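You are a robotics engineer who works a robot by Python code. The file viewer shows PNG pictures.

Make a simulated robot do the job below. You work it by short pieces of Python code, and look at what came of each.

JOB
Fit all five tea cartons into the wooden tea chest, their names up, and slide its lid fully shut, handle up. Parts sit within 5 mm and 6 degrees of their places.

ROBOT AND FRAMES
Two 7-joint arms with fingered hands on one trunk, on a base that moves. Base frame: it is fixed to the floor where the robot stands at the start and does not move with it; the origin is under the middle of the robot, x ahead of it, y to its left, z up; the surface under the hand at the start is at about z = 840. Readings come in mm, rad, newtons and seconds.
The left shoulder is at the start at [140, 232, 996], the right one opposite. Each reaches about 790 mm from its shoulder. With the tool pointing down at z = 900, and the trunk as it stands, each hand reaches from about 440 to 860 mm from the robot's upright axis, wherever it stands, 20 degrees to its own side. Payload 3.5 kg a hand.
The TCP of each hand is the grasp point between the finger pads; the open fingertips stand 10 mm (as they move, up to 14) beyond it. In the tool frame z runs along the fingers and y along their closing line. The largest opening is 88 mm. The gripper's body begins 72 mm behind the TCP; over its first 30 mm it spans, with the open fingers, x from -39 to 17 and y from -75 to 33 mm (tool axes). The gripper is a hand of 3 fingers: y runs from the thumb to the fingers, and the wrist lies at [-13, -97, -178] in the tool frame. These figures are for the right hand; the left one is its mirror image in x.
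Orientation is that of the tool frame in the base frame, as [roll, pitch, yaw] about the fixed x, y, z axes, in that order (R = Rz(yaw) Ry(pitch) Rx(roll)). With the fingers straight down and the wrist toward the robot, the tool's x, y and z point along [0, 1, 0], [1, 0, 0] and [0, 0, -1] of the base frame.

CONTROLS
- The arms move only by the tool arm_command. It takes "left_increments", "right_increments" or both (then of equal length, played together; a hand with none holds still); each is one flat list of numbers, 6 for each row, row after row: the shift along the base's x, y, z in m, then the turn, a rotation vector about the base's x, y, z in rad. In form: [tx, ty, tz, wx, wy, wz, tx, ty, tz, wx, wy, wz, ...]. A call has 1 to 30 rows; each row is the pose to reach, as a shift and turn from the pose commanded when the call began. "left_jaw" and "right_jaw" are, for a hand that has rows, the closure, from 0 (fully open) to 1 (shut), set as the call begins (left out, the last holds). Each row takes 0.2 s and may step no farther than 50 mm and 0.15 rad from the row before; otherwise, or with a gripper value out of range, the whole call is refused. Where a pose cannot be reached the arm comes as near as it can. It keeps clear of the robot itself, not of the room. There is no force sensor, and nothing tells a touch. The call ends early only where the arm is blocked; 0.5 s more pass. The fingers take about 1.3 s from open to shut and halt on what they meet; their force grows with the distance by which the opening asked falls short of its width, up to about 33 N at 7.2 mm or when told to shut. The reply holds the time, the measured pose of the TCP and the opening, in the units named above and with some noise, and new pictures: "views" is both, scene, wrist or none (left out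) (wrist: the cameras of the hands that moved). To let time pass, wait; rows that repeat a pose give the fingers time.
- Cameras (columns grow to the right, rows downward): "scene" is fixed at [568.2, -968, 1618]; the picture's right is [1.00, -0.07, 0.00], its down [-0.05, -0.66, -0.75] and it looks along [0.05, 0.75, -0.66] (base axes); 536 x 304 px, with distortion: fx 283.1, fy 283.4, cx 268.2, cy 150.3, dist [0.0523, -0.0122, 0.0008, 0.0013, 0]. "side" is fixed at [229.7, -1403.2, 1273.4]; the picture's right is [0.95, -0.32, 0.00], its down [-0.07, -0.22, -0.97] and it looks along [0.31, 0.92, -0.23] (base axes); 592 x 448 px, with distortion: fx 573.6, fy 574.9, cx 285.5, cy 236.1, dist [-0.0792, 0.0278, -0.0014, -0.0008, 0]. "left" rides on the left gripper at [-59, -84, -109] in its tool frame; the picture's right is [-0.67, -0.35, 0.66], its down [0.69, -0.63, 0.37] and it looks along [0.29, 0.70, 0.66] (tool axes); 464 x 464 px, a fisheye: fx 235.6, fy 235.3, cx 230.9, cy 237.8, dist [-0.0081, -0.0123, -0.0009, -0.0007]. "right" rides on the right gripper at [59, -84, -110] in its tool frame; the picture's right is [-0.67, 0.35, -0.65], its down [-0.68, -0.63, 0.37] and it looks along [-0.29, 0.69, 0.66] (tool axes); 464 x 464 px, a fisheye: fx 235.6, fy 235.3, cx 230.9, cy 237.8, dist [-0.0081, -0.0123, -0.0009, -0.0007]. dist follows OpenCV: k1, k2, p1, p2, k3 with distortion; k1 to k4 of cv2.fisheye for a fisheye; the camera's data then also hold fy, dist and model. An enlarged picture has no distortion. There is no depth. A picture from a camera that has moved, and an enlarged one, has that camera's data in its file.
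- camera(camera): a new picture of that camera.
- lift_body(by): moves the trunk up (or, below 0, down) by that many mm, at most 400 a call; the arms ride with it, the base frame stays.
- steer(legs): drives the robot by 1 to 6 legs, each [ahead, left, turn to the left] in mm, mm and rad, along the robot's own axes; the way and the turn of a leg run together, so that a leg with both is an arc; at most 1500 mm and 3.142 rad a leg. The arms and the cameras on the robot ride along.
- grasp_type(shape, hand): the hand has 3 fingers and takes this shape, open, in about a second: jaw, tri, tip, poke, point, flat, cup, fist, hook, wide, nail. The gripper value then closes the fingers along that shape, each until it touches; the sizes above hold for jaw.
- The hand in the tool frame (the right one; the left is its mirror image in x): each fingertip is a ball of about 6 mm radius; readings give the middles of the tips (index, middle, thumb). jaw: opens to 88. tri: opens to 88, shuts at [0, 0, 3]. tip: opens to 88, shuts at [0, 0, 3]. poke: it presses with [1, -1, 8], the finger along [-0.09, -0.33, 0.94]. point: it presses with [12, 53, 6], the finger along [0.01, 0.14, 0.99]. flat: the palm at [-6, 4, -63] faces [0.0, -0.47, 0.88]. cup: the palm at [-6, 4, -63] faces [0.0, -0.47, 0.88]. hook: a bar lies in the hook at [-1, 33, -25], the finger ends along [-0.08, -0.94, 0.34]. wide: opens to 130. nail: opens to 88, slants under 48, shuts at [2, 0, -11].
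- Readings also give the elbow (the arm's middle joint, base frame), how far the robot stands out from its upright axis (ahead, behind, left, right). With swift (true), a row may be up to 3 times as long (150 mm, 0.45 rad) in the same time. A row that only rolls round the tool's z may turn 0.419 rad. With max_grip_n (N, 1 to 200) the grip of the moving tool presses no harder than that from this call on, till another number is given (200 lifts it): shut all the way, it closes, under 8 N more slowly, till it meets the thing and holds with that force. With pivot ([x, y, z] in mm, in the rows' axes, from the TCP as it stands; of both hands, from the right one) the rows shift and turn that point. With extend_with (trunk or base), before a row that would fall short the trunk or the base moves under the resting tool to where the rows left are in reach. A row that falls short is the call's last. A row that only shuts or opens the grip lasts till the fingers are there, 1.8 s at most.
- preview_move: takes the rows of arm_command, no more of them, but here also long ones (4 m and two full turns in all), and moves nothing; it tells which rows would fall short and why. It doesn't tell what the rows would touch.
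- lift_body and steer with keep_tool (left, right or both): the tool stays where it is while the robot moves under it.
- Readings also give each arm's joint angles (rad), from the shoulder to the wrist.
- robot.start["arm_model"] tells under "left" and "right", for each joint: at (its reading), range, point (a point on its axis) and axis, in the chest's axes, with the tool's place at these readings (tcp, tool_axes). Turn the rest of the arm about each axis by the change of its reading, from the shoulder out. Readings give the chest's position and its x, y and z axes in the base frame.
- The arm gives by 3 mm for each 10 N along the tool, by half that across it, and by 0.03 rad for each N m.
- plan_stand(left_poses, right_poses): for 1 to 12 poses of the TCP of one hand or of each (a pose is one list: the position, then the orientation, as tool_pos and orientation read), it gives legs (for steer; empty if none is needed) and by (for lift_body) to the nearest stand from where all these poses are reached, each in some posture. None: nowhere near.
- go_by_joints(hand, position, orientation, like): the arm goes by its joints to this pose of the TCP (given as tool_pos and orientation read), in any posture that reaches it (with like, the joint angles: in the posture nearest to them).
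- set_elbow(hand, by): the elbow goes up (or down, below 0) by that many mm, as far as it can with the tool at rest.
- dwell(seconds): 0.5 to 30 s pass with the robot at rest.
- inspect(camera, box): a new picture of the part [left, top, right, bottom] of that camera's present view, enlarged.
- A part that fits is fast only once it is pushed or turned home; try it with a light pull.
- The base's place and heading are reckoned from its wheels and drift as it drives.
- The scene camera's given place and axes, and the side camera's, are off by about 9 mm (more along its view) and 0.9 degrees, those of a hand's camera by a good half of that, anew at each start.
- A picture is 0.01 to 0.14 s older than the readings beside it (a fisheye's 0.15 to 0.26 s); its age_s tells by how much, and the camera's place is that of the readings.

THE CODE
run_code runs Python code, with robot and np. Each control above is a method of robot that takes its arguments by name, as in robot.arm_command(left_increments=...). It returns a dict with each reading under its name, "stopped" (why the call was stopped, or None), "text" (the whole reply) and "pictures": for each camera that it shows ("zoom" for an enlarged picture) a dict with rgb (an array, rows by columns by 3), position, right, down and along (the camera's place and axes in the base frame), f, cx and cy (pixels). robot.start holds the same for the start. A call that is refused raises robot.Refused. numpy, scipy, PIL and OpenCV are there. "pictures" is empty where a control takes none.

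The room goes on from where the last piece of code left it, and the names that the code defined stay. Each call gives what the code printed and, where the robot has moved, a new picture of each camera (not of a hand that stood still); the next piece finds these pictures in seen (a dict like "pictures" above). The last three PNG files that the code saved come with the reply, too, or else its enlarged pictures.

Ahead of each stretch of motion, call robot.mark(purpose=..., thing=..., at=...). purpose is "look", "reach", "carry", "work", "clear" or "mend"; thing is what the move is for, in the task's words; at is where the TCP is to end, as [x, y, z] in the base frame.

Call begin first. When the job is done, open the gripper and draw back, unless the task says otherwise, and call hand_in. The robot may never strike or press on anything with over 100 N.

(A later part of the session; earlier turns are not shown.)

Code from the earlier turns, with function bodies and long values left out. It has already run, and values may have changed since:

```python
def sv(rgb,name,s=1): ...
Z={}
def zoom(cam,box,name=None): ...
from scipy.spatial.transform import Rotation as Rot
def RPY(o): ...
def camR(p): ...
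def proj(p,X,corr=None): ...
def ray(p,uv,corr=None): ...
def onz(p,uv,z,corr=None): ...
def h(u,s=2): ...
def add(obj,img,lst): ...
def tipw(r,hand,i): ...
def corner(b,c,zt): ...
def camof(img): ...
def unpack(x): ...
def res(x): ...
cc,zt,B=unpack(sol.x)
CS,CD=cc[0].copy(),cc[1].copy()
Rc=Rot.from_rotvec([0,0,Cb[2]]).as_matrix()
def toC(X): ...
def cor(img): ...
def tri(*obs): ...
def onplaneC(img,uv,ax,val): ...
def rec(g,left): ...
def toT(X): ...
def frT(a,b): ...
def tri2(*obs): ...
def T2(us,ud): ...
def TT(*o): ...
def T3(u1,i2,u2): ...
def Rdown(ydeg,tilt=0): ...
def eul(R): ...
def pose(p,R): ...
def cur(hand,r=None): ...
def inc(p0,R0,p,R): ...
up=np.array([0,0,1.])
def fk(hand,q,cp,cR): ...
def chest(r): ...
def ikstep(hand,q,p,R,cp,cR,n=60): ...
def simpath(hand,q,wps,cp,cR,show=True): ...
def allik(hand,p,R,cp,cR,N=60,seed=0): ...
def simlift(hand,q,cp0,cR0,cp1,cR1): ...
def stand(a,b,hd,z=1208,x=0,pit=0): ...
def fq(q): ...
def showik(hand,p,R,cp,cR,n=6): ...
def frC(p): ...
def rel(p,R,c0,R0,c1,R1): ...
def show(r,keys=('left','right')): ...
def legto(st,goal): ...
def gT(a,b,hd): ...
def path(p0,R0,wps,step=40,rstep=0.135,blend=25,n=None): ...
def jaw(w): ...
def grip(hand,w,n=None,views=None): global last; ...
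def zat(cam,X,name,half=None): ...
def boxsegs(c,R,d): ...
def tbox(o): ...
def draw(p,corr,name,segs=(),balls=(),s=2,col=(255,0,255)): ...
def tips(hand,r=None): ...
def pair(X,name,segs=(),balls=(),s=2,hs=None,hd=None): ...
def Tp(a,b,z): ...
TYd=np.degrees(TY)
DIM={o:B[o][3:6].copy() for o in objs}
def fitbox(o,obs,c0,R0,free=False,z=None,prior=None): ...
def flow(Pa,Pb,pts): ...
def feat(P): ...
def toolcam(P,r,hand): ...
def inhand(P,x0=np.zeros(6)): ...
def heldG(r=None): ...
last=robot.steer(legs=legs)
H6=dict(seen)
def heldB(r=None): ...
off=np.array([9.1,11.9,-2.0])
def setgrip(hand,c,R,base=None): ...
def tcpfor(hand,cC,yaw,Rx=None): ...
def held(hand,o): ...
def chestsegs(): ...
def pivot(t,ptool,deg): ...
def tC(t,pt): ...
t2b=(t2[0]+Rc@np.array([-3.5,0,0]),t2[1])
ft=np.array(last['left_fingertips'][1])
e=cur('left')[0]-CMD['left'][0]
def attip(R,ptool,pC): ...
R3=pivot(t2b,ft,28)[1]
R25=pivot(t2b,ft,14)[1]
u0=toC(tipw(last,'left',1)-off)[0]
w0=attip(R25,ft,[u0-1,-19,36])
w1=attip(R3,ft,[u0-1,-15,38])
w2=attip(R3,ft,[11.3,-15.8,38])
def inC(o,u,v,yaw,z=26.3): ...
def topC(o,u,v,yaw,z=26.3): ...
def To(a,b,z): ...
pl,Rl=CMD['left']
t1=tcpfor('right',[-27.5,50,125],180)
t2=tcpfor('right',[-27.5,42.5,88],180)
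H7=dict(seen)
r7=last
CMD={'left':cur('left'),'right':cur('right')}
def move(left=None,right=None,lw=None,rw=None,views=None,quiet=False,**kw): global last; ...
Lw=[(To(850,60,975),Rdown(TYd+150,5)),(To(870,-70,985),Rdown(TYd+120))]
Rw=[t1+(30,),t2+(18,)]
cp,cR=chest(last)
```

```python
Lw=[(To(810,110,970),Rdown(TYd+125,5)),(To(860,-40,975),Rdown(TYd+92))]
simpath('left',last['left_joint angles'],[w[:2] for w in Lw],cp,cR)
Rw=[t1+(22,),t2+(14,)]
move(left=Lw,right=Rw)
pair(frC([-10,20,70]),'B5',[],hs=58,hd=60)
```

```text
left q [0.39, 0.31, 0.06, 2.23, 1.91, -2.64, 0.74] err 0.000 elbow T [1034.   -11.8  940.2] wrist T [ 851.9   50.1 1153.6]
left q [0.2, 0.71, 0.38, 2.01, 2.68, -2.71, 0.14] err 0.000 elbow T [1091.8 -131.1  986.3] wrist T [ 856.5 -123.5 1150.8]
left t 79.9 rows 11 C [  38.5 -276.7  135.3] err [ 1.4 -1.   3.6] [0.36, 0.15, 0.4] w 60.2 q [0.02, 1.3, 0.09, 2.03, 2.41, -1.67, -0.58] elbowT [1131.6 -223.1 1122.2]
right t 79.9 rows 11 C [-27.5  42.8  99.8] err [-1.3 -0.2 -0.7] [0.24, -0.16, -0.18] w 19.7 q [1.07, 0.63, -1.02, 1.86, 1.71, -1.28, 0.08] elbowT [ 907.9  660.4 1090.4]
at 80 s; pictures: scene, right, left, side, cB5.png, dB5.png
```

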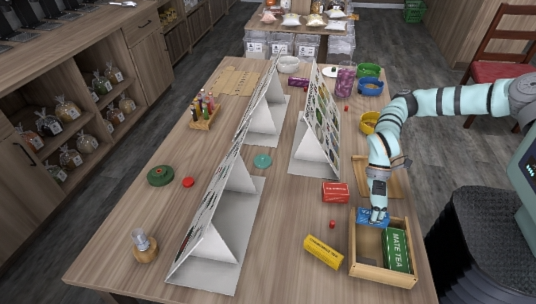

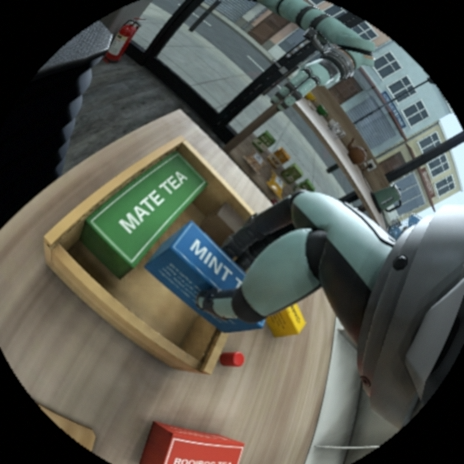

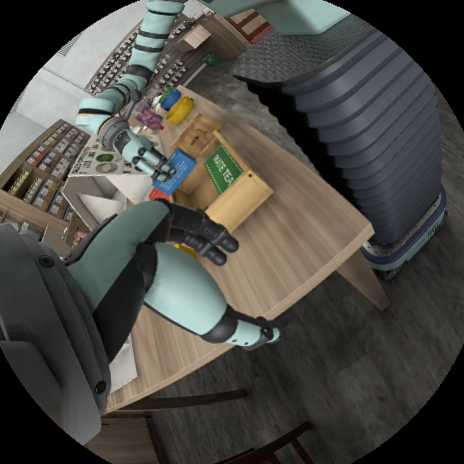

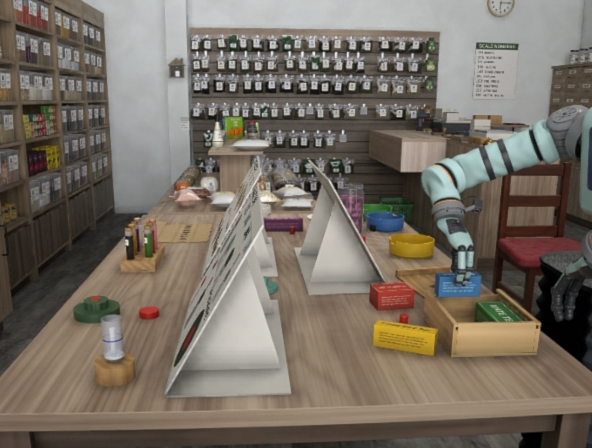

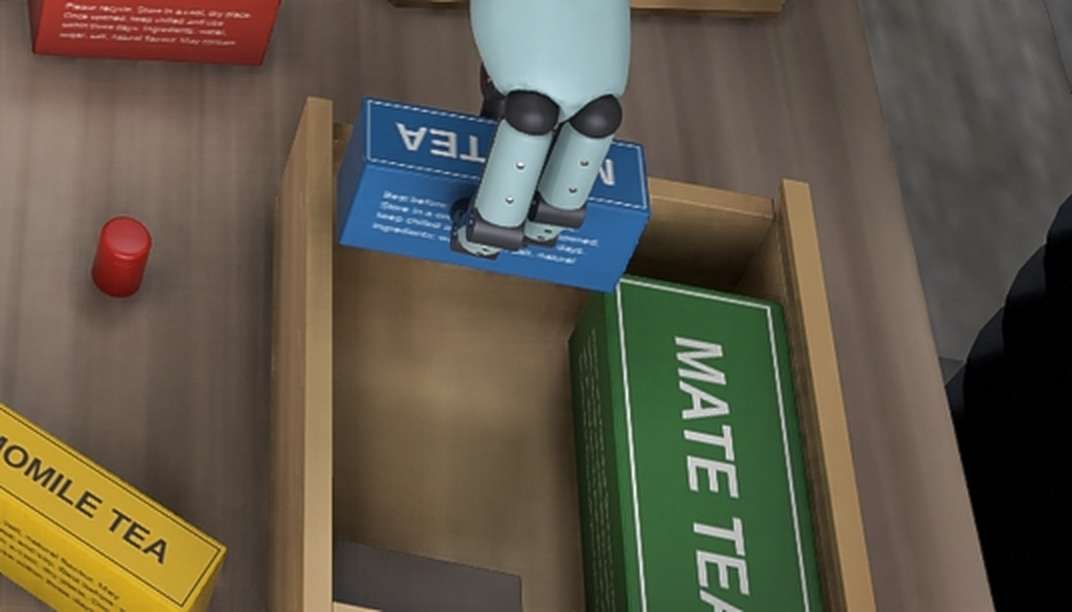

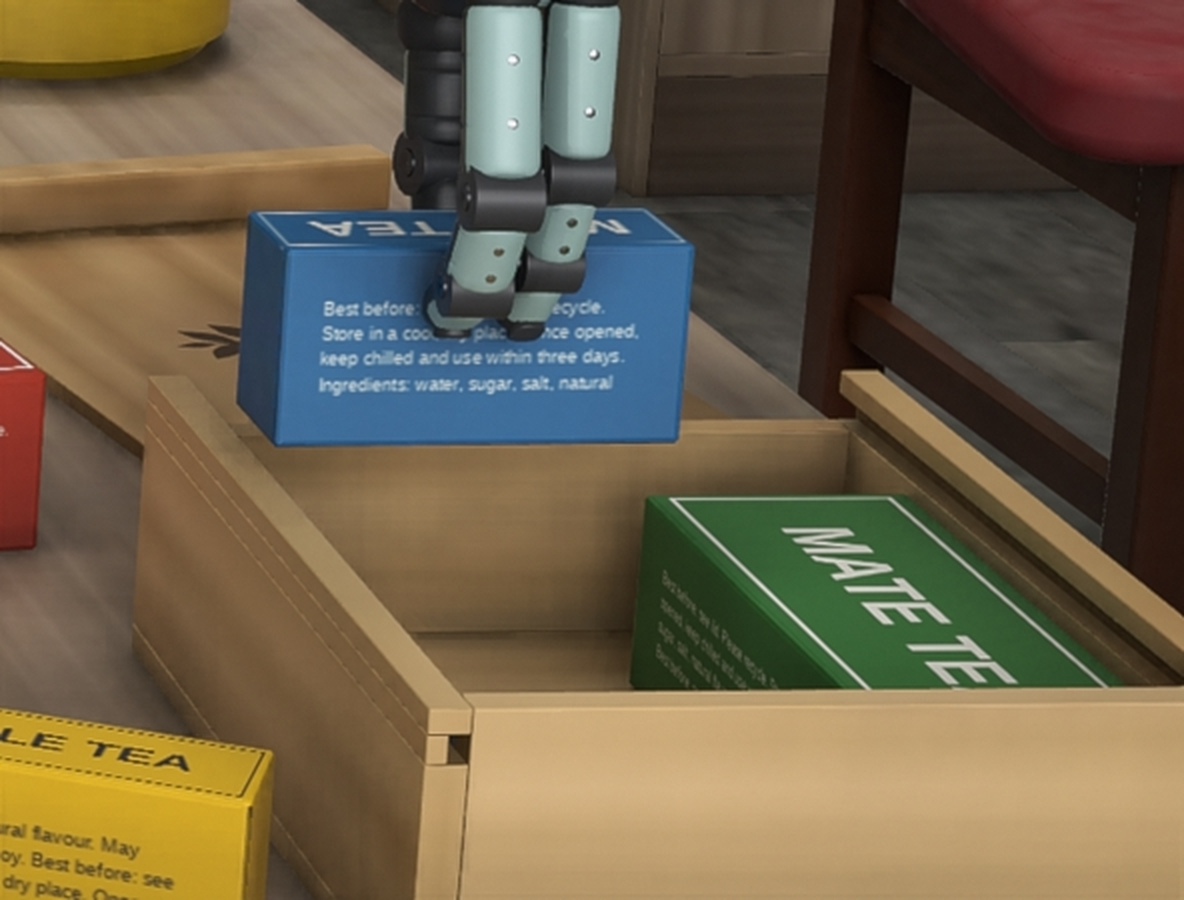

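```python
c,R,_=held('right','B'); cb,Rb=fitbox('B',{'cB5':[((1,-1,1),(364,97)),((-1,-1,1),(644,144)),((-1,1,1),(650,214)),((1,1,1),(363,165)),((1,1,0),(339,245)),((-1,1,0),(613,293))],
 'dB5':[((1,-1,1),(248,211)),((1,1,1),(287,249)),((1,1,0),(275,446)),((-1,1,0),(678,442)),((1,-1,0),(237,404)),((-1,1,1),(694,244)),((-1,-1,1),(648,207))]},c,R,free=True)
print('pred',toC(c))
Rm90=Rc@Rot.from_euler('z',-90,degrees=True).as_matrix()
cg,Rg=fitbox('G',{'cB5':[((-1,-1,1),(604,271)),((-1,1,1),(781,304)),((-1,-1,0),(569,344))],'dB5':[((-1,-1,1),(646,496)),((-1,1,1),(903,494))]},frC([43,-14.6,26.3]),Rm90)
def shifted(P): q=dict(P); q['position']=np.array(P['position'])-off; return q
PL=shifted(H6['left'])
for uv,z in [((779,997),None),((808,982),5.8),((735,1024),None)]:
    print([toC(onz(PL,h(uv,2.5),zt+zz)) for zz in ((z,) if z else (40,43,46))])
print('ref corners',toC(onz(PL,h((651,931),2.5),zt+61)),toC(onz(PL,h((969,673),2.5),zt+61)),toC(onz(PL,h((833,1125),2.5),zt+5.8)))
```

```text
B fit rms 0.43 max 0.95 c [ 879.9 -519.1  930.6] C [-28.7  44.8  87.3] rot in C [0.6, 0.34, 179.82]
pred [-28.7  42.   87.3]
G fit rms 0.54 max 0.85 c [ 930.9 -596.1  869.6] C [ 42.1 -14.7  26.3] rot in C [0.0, 0.0, -90.27]
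[array([-15. , -52.7,  40. ]), array([-15. , -51.3,  43. ]), array([-15. , -49.9,  46. ])]
[array([-14.4, -50.9,   5.8])]
[array([-12.8, -78.8,  40. ]), array([-12.9, -77.1,  43. ]), array([-12.9, -75.5,  46. ])]
ref corners [-72.6 -84.2  61. ] [-76.3  94.9  61. ] [ 69.4 -76.6   5.8]
at 80 s; pictures: none, as the robot has not moved
```

```python
setgrip('right',cb,Rb)
def W_(hand,u,v,zb,yaw,step): return tcpfor(hand,[u,v,zb+20.5],yaw)+(step,)
move(right=[W_('right',-25.8,42.5,63,180,5),W_('right',-25.8,42.5,56,180,6),W_('right',-28,42.5,50,180,5),W_('right',-28,42.5,42,180,7),W_('right',-27.3,42.5,16,180,12),W_('right',-27.3,42.5,6.3,180,7)])
pair(frC([-10,30,40]),'B6',[],hs=50,hd=55)
```

```text
right t 82.9 rows 10 C [-29.   42.5  37.4] err [-2.2  2.8 -1.9] [0.31, -0.08, -0.3] w 20.3 q [0.96, 0.56, -1.06, 1.76, 1.58, -1.23, -0.03] elbowT [ 927.3  646.6 1057.3]
at 83 s; pictures: scene, right, side, cB6.png, dB6.png
```

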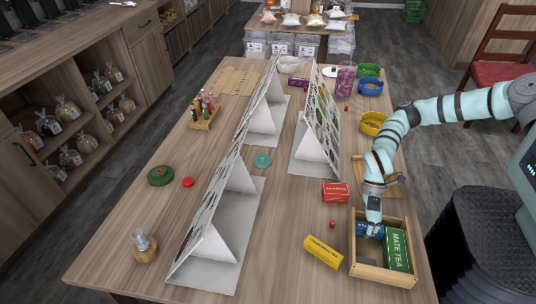

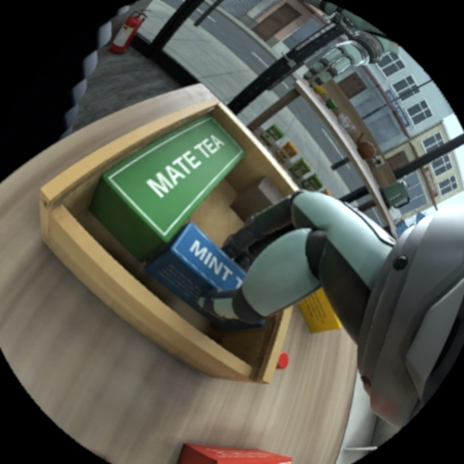

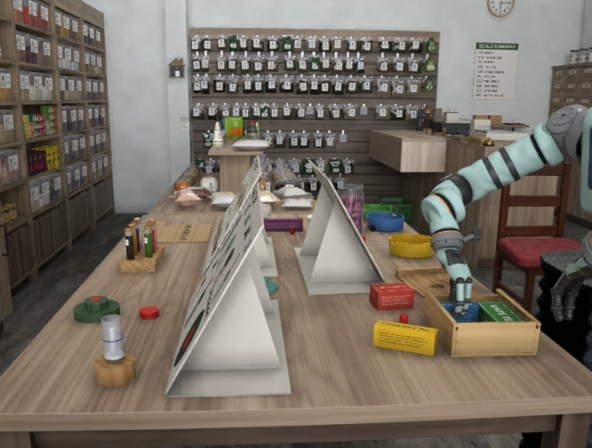

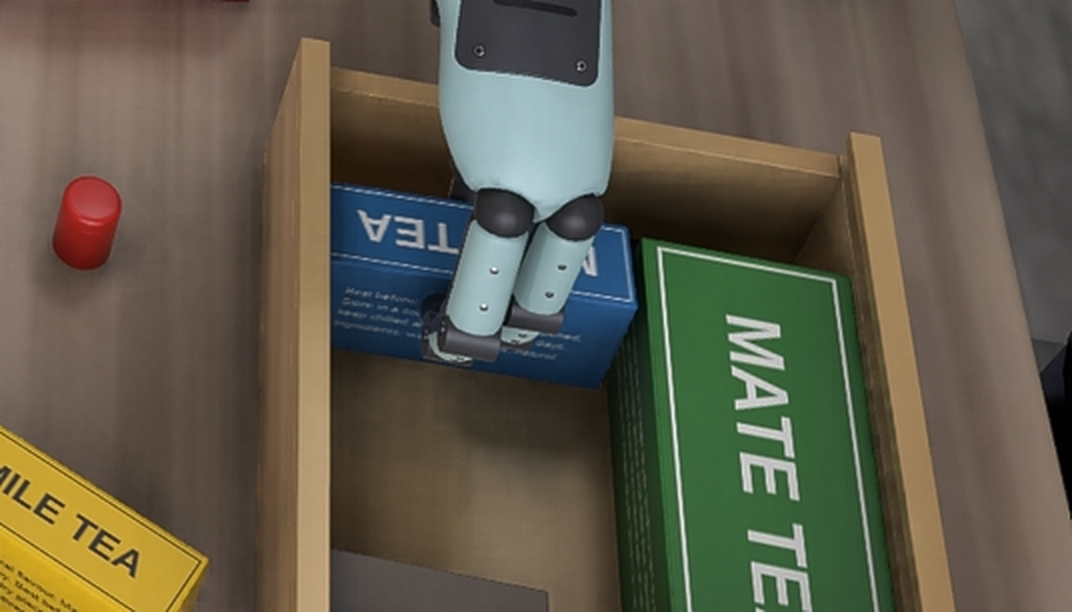

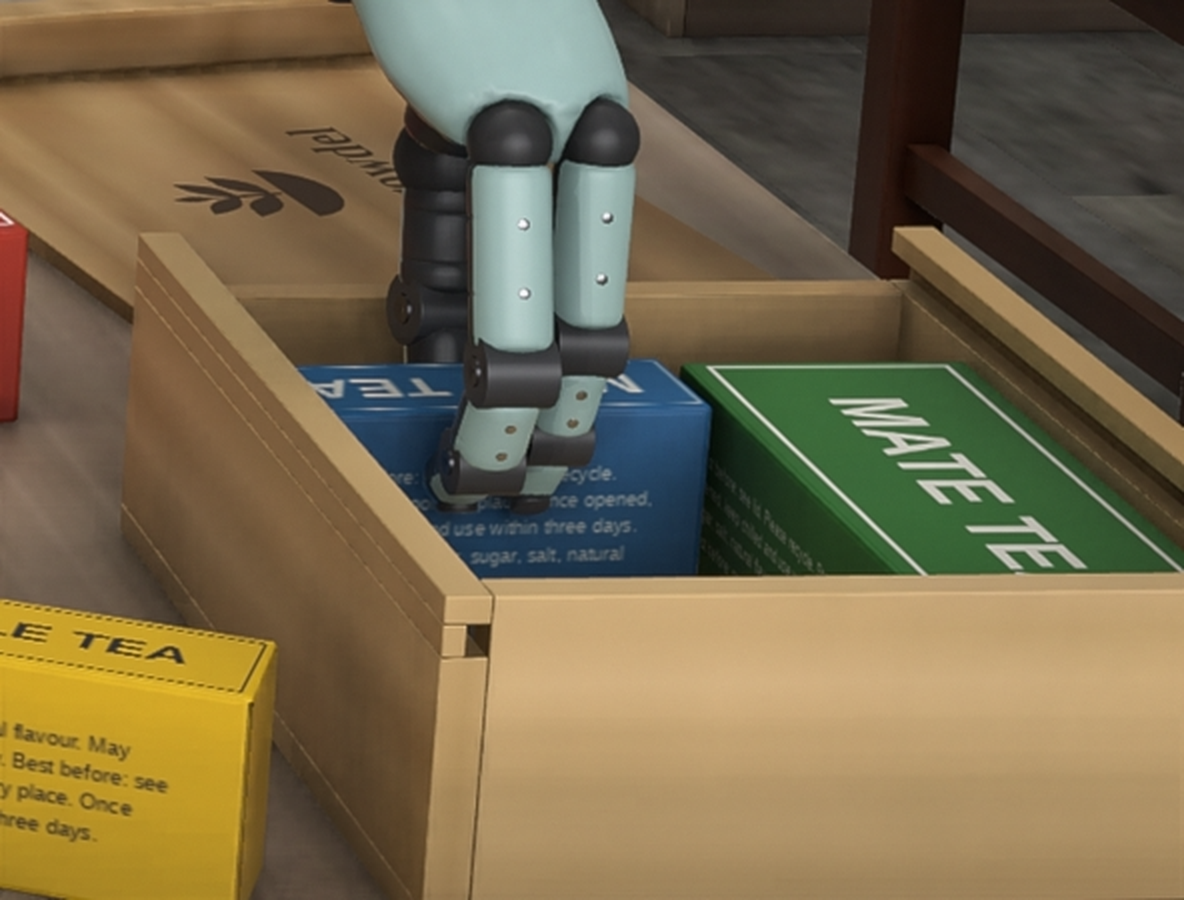

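```python
H8=dict(seen); r8=last
c,R,_=held('right','B'); print('pred',toC(c))
cb,Rb=fitbox('B',{'cB6':[((-1,-1,1),(629,226)),((-1,1,1),(637,305)),((-1,1,0),(598,388))],'dB6':[((-1,1,1),(712,405)),((-1,-1,1),(657,360))]},frC([-28,43,26.3]),Rc@Rot.from_euler('z',180,degrees=True).as_matrix())
print('top corners',toC(tri(('cB6',(629,226)),('dB6',(657,360)))[0]),toC(tri(('cB6',(637,305)),('dB6',(712,405)))[0]),'G',toC(tri(('cB6',(642,238)),('dB6',(682,364)))[0]),toC(tri(('cB6',(849,277)),('dB6',(965,362)))[0]))
print('B far edge left',toC(onz(Z['cB6'],h((331,183)),zt+46.8,CS)),'bottom edge',toC(onz(Z['cB6'],h((331,349)),zt+5.8,CS)),toC(onz(Z['cB6'],h((598,388)),zt+5.8,CS)))
print('low wall',toC(tri(('cB6',(838,177)),('dB6',(903,291)))[0]))
p=zoom('right',[215,160,305,250],'r5'); sv(p['rgb'],'r5.png',2)
```

```text
pred [-30.2  44.6  24.9]
B fit rms 0.61 max 1.11 c [ 880.2 -519.7  869.6] C [-28.2  44.3  26.3] rot in C [0.0, 0.0, -178.76]
top corners [12.3 57.9 46.5] [12.8 32.3 47.1] G [15.5 54.3 47. ] [69.  53.5 47.2]
B far edge left [-67.2  54.1  46.8] bottom edge [-59.4  28.5   5.8] [12.7 32.1  5.8]
low wall [68.7 83.3 50.8]
at 83 s; pictures: r5.png
```

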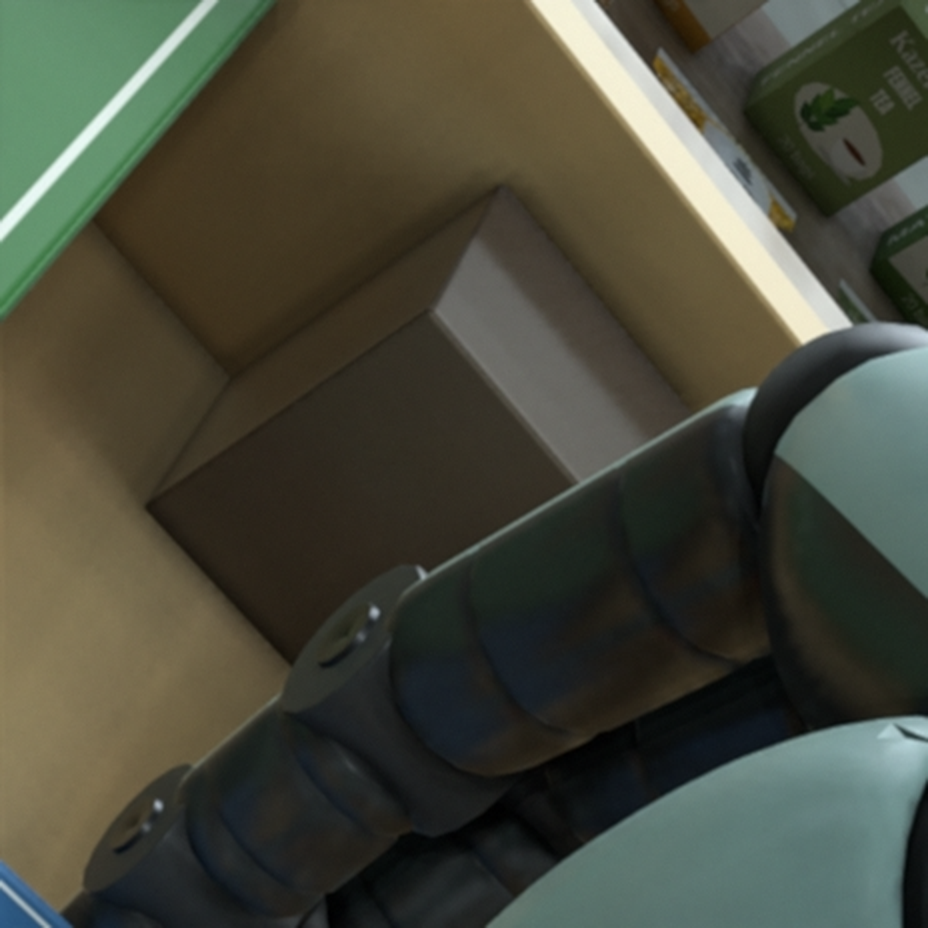

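```python
print(flow(H7['right'],H8['right'],[(191,230),(203,247),(218,265),(176,272),(250,322)]),r7['right_fingertips'],last['right_fingertips'])
P5=shifted(Z['r5'])
for nm,uv,zs in [('bottom front',(147,508),(5.8,)),('bottom back',(230,375),(5.8,)),('top front',(432,310),(43,46,49)),('top back',(503,184),(43,46,49))]: print(nm,[toC(onz(P5,h(uv),zt+z)) for z in zs])
p=zoom('right',[120,200,280,360],'r6'); sv(p['rgb'],'r6.png',2)
```

```text
[(-8.0, -12.0, 0.6), (0.0, 0.6, 0.99), (0.2, 0.2, 0.98), (0.4, 1.2, 0.91), (-12.0, 9.2, 0.76)] [[4.6, 13.7, 3.3], [-8.5, 15.3, 3.3], [0.2, -19.2, 3.3]] [[4.6, 13.7, 3.3], [-8.1, 15.6, 3.3], [0.8, -19.4, 2.0]]
bottom front [array([-12. , -49.9,   5.8])]
bottom back [array([-11.5, -75.6,   5.8])]
top front [array([-12.6, -53.6,  43. ]), array([-11.4, -48.5,  46. ]), array([-10.1, -43.5,  49. ])]
top back [array([-12.5, -79.1,  43. ]), array([-11.3, -73.3,  46. ]), array([-10. , -67.5,  49. ])]
at 83 s; pictures: r6.png
```

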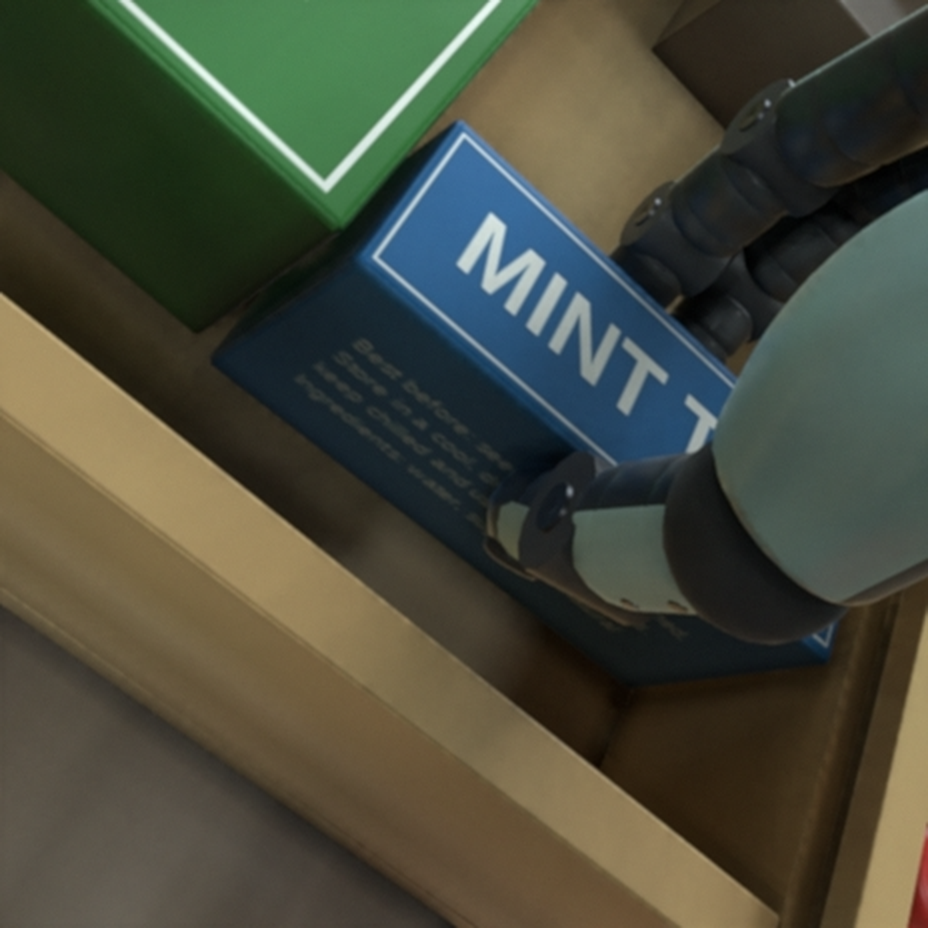

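```python
p,R=CMD['right']; Rz=Rot.from_euler('z',-2.8,degrees=True).as_matrix()
move(right=[(p+Rc@np.array([0.6,-0.6,0.8]),Rz@R)])
pair(frC([-10,30,40]),'B7',topC('B',-27.5,42.5,180),hs=50,hd=55)
```

```text
right t 83.6 rows 1 C [-29.2  42.   37.6] err [-2.9  3.1 -2.5] [0.14, -0.04, -0.02] w 20.3 q [0.96, 0.56, -1.06, 1.78, 1.54, -1.22, 0.03] elbowT [ 923.   648.6 1054.5]
at 84 s; pictures: scene, side, cB7.png, dB7.png
```

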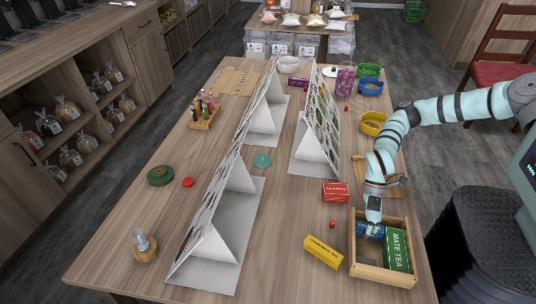

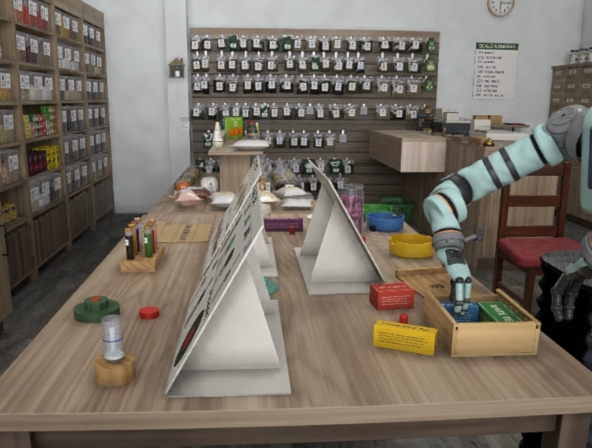

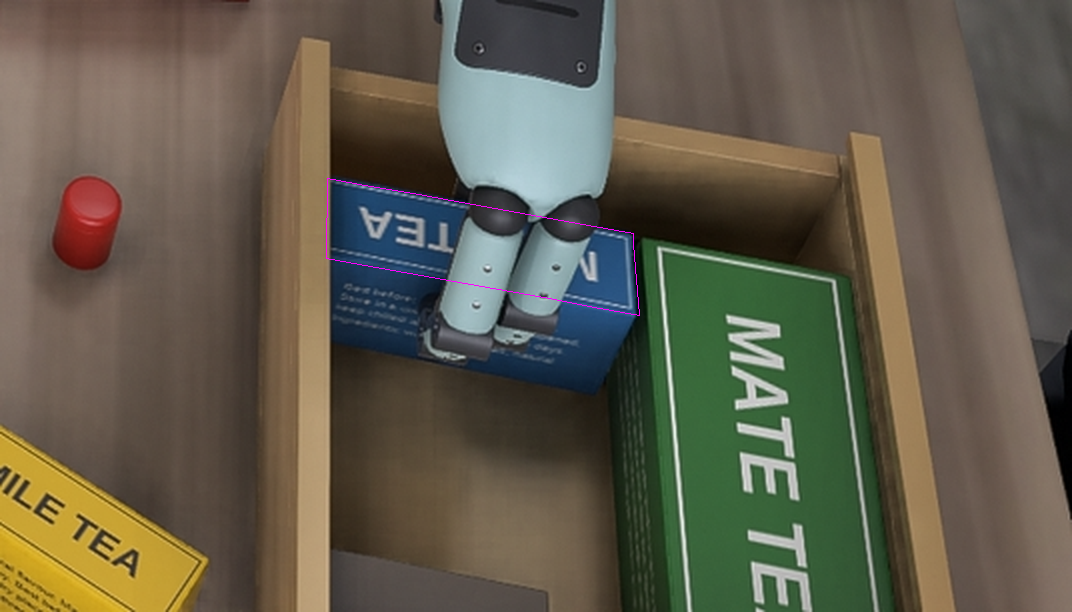

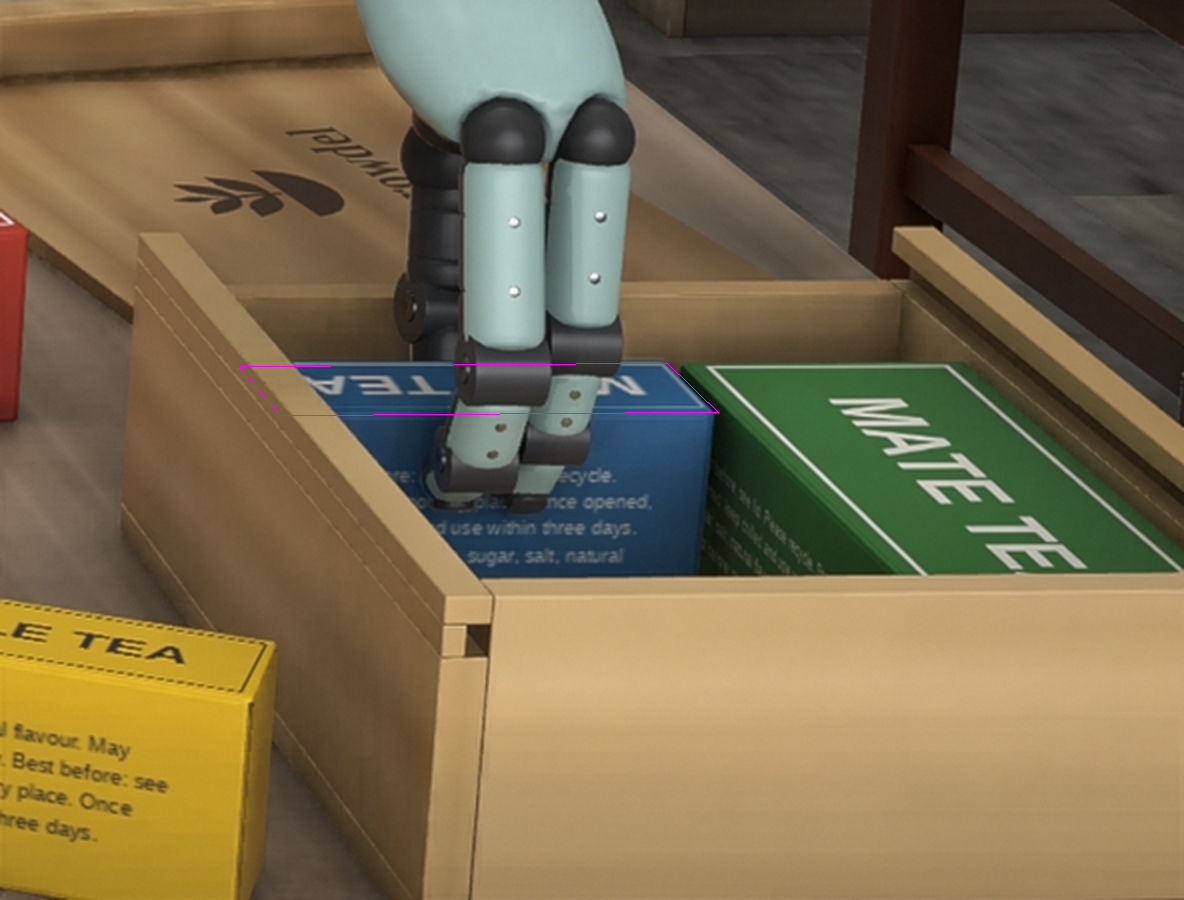

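```python
robot.mark(purpose='clear',thing='mint tea carton',at=[float(v) for v in To(850,640,1100)])
grip('right',37)
yR=np.degrees(B['R'][2]); RR=Rdown(yR+90); gR=np.r_[B['R'][:2],zt+41.2-6.5]+off
p,R=CMD['right']
Rw=[(p+45*up,R,16),(To(815,340,985),R,40),(To(850,640,1100),Rdown(TYd+268),45)]
Lw=[(To(850,10,980),Rdown(TYd+92),18),(To(730,340,985),RR,45),(gR+60*up,RR,35),(gR+25*up,RR,25)]
cp,cR=chest(last); simpath('left',last['left_joint angles'],[w[:2] for w in Lw]+[(gR,RR)],cp,cR)
N=max(len(path(*CMD['left'],Lw)),len(path(*CMD['right'],Rw)))
print([round(np.linalg.norm(a[0]-b[0])) for a,b in zip(path(*CMD['left'],Lw,n=N),path(*CMD['right'],Rw,n=N))])
robot.mark(purpose='reach',thing='rooibos tea carton',at=[float(v) for v in gR])
move(left=Lw,right=Rw,lw=70)
pair(gR-off+10*up,'R1',boxsegs(*tbox('R')),[t-off for t in tips('left')])
draw(zat('scene',frC([-10,30,40]),'cB8',50),CS,'cB8',topC('B',-27.5,42.5,180))
```

```text
right width 36.2 [[5.2, 23.4, 4.2], [-8.5, 24.1, 2.6], [0.4, -26.2, 3.0]] None
left q [0.23, 1.25, -0.1, 2.08, 2.3, -1.62, -0.44] err 0.000 elbow T [1092.6 -214.3 1109.7] wrist T [ 846.5  -73.5 1155.8]
left q [1.08, 0.42, -0.75, 1.56, 1.71, -1.56, 0.12] err 0.000 elbow T [ 881.4   23.1 1077.7] wrist T [ 735.1  256.  1160.8]
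left q [1.13, 0.18, -0.79, 1.21, 1.56, -1.41, -0.05] err 0.000 elbow T [ 882.5   99.3 1071.5] wrist T [ 714.9  328.8 1113.8]
left q [1.08, 0.15, -0.81, 1.16, 1.51, -1.35, -0.13] err 0.000 elbow T [ 891.4  103.2 1056.8] wrist T [ 714.9  328.8 1078.8]
left q [1.05, 0.13, -0.81, 1.1, 1.48, -1.3, -0.2] err 0.000 elbow T [ 897.7  107.3 1047.7] wrist T [ 714.9  328.8 1053.8]
[325, 305, 285, 255, 230, 210, 198, 194, 193, 196, 201, 215, 239, 266, 309, 332]
left t 89.2 rows 16 C [-124.1  172.    57.8] err [ 3.6 -0.6 -1.9] [-0.13, 0.13, -0.12] w 71.5 q [1.07, 0.17, -0.82, 1.22, 1.5, -1.36, -0.09] elbowT [ 888.6   97.7 1050.9]
right t 89.2 rows 16 C [  3.4 405.6 255.6] err [-1.   2.8 -1.1] [0.1, 0.03, 0.13] w 35.6 q [0.63, 1.74, -0.45, 1.91, 2.83, -1.58, -0.73] elbowT [1118.5  838.2 1266.8]
at 89 s; pictures: scene, right, left, side, cR1.png, dR1.png, cB8.png
```

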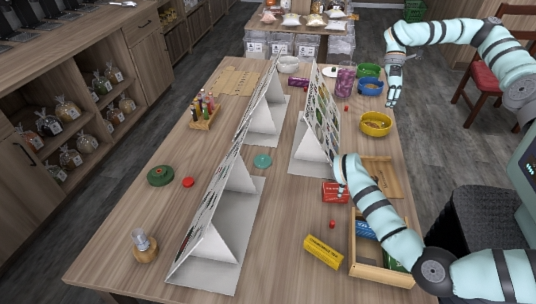

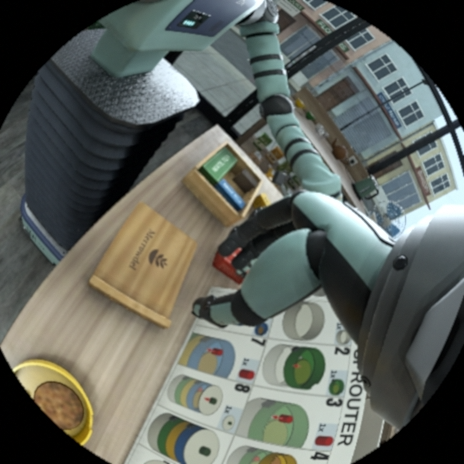

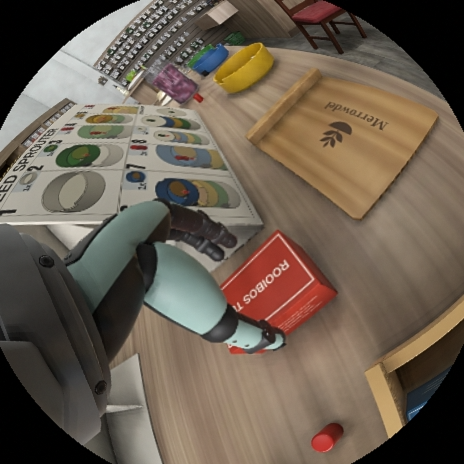

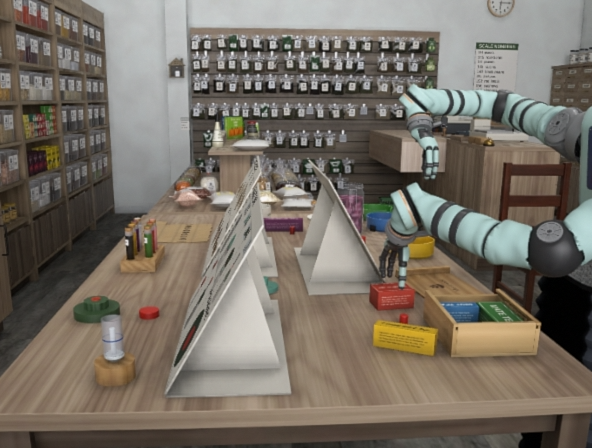

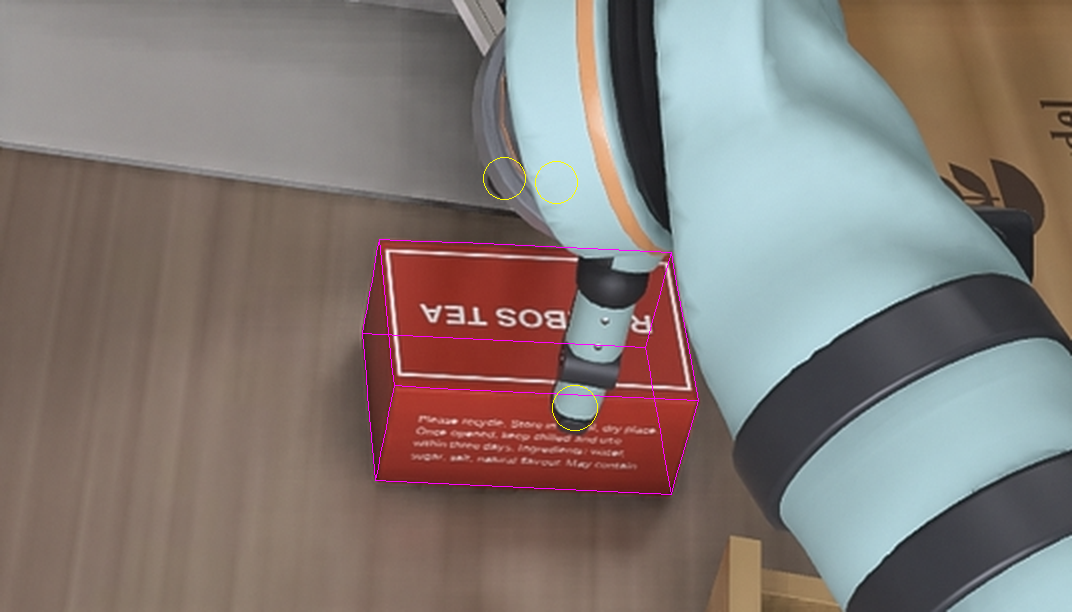

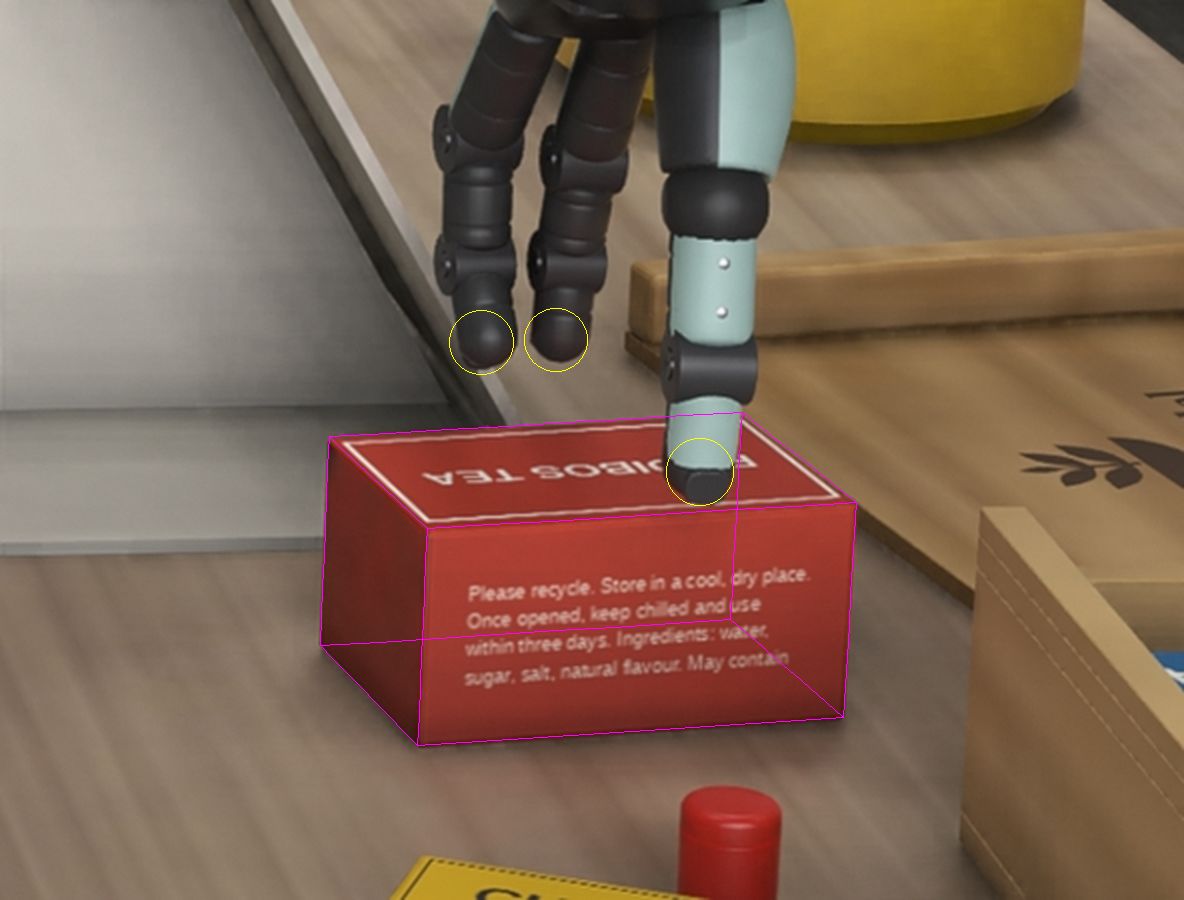

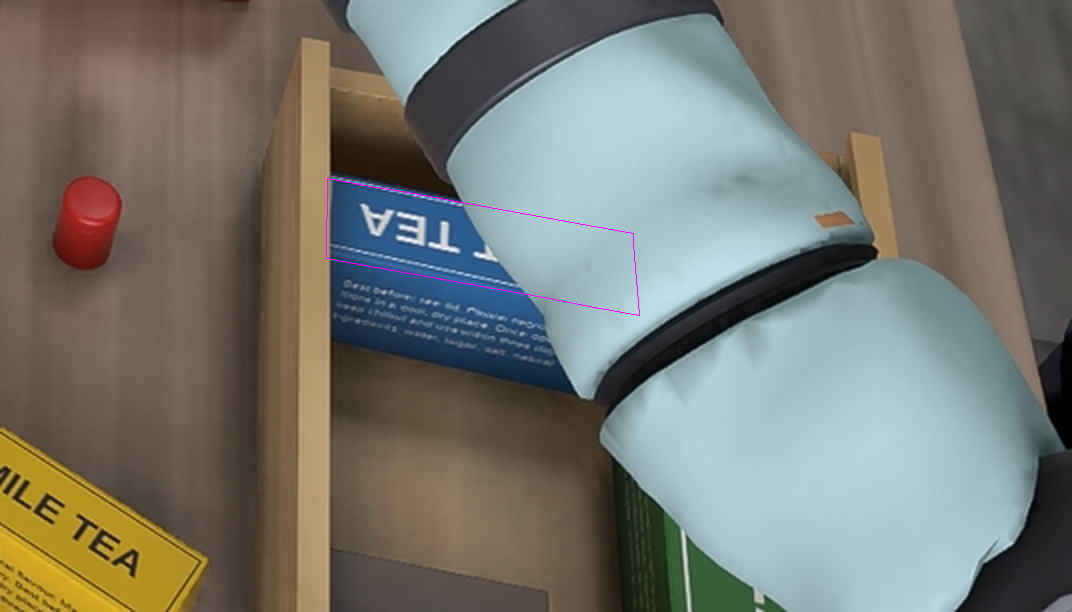

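```python
def sync(*hs):
    for k in hs or ('left','right'): CMD[k]=(cur(k)[0],CMD[k][1])
sync()
gR=np.r_[B['R'][:2],zt+41.2-8]+off
move(left=[(gR,RR,12)])
grip('left',0,n=26,views='wrist'); HA2=last['pictures']['left']; rA2=last
robot.mark(purpose='carry',thing='rooibos tea carton into the tea chest',at=[float(v) for v in frC([-42,-14,72])+off])
move(left=[(gR+18*up,RR,8)]); HB2=robot.camera(camera='left')['pictures']['left']; print(last['left_fingertips'])
sv(np.hstack([HA2['rgb'][130:400,130:400],HB2['rgb'][130:400,130:400]]),'a.png',2.4)
c,R,d=tbox('R'); draw(zat('side',gR-off,'dR2'),CD,'dR2',boxsegs(c+18*up,R,d),[t-off for t in tips('left')])
```

```text
left t 90.3 rows 4 C [-128.9  171.4   34.6] err [-1.2  0.2  1.4] [-0.08, 0.13, -0.12] w 71.5 q [1.04, 0.15, -0.82, 1.15, 1.48, -1.31, -0.17] elbowT [ 894.3  104.1 1045.4]
left width 54.6 [[-5.3, 30.3, 4.1], [9.9, 31.2, 3.9], [-0.3, -35.8, 2.9]] None
left t 92.8 rows 4 C [-128.8  170.7   52.2] err [-1.3 -0.5  1. ] [-0.08, 0.13, -0.0] w 42.1 q [1.06, 0.16, -0.81, 1.19, 1.5, -1.34, -0.13] elbowT [ 892.2  100.5 1054.1]
[[-4.0, 28.7, 3.0], [9.8, 29.0, 3.7], [0.4, -31.0, 2.5]]
at 93 s; pictures: scene, left, side, a.png, dR2.png
```

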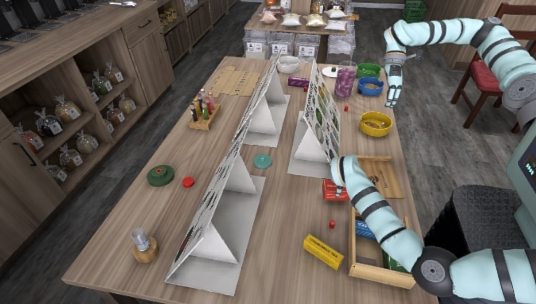

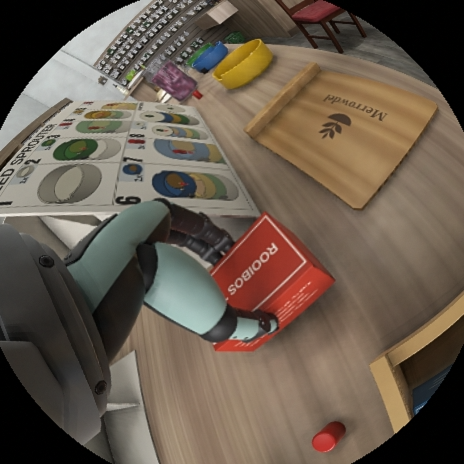

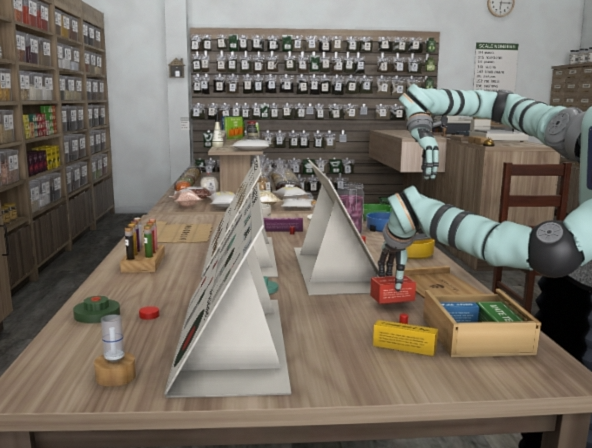

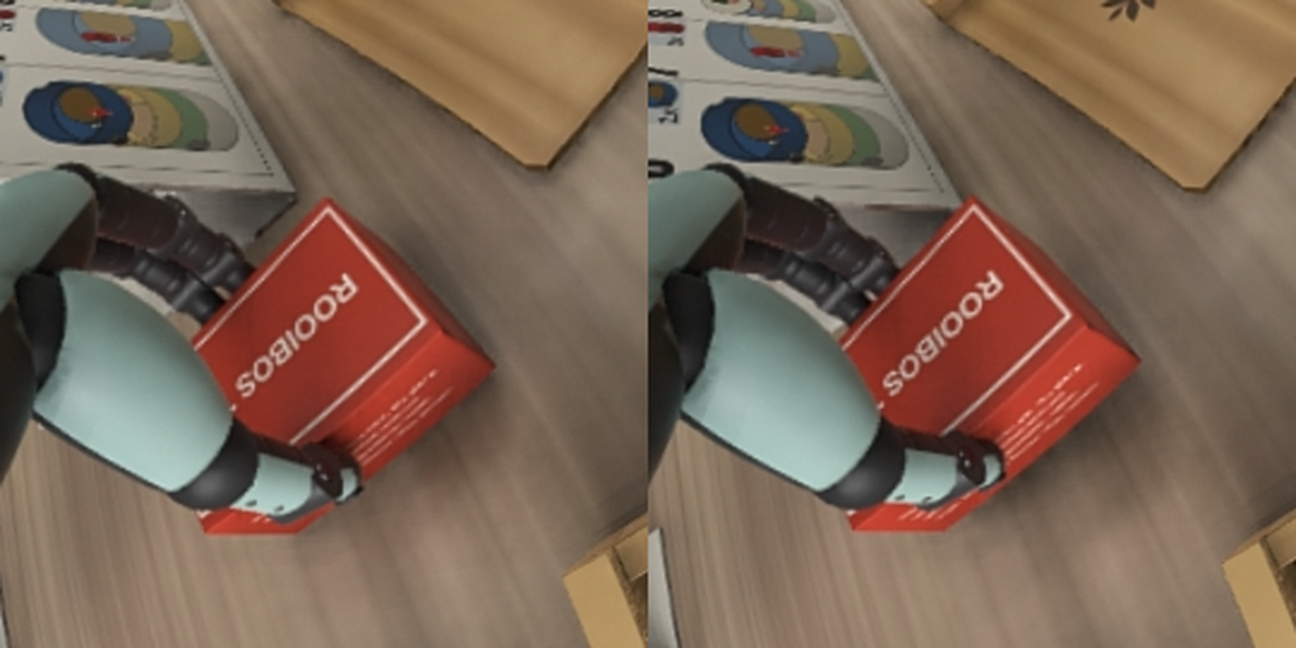

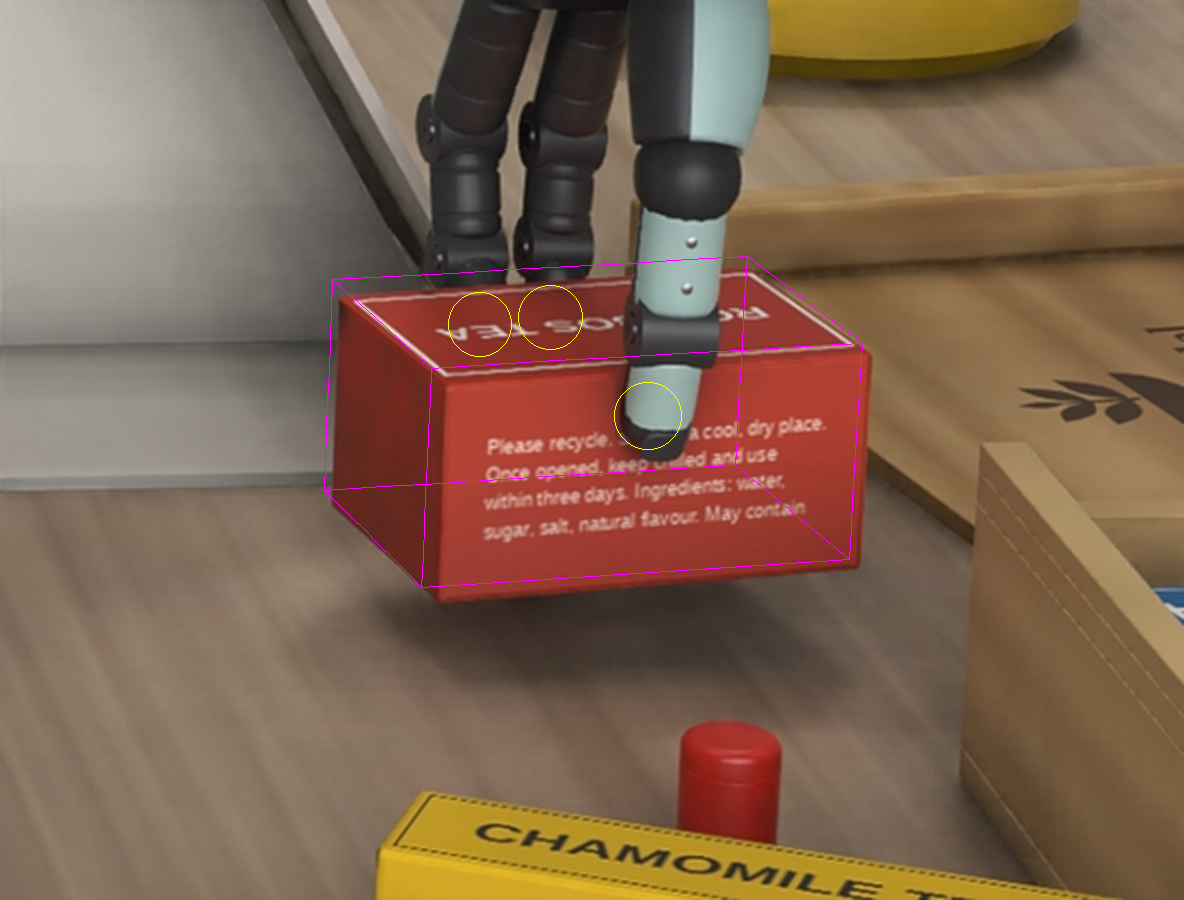

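```python
last=robot.dwell(seconds=1.2); HC2=robot.camera(camera='left')['pictures']['left']
RP=[(267,226),(298,262),(272,250),(238,288)]
print(flow(HA2,HB2,RP),flow(HB2,HC2,RP),last['left_fingertips'],last['left_grip_width'])
draw(zat('side',gR-off,'dR3'),CD,'dR3',boxsegs(c+18*up,R,d),[t-off for t in tips('left')])
```

```text
[(-0.8, -0.6, 0.99), (-1.4, -2.2, 0.99), (-1.0, -1.2, 0.99), (-0.4, -0.8, 0.99)] [(0.2, 0.8, 0.99), (-0.4, 1.8, 0.99), (0.0, 1.0, 1.0), (-0.4, 0.4, 0.99)] [[-4.0, 28.7, 3.0], [9.8, 29.0, 3.7], [0.4, -31.0, 2.5]] 41.8
at 94 s; pictures: scene, side, dR3.png
```

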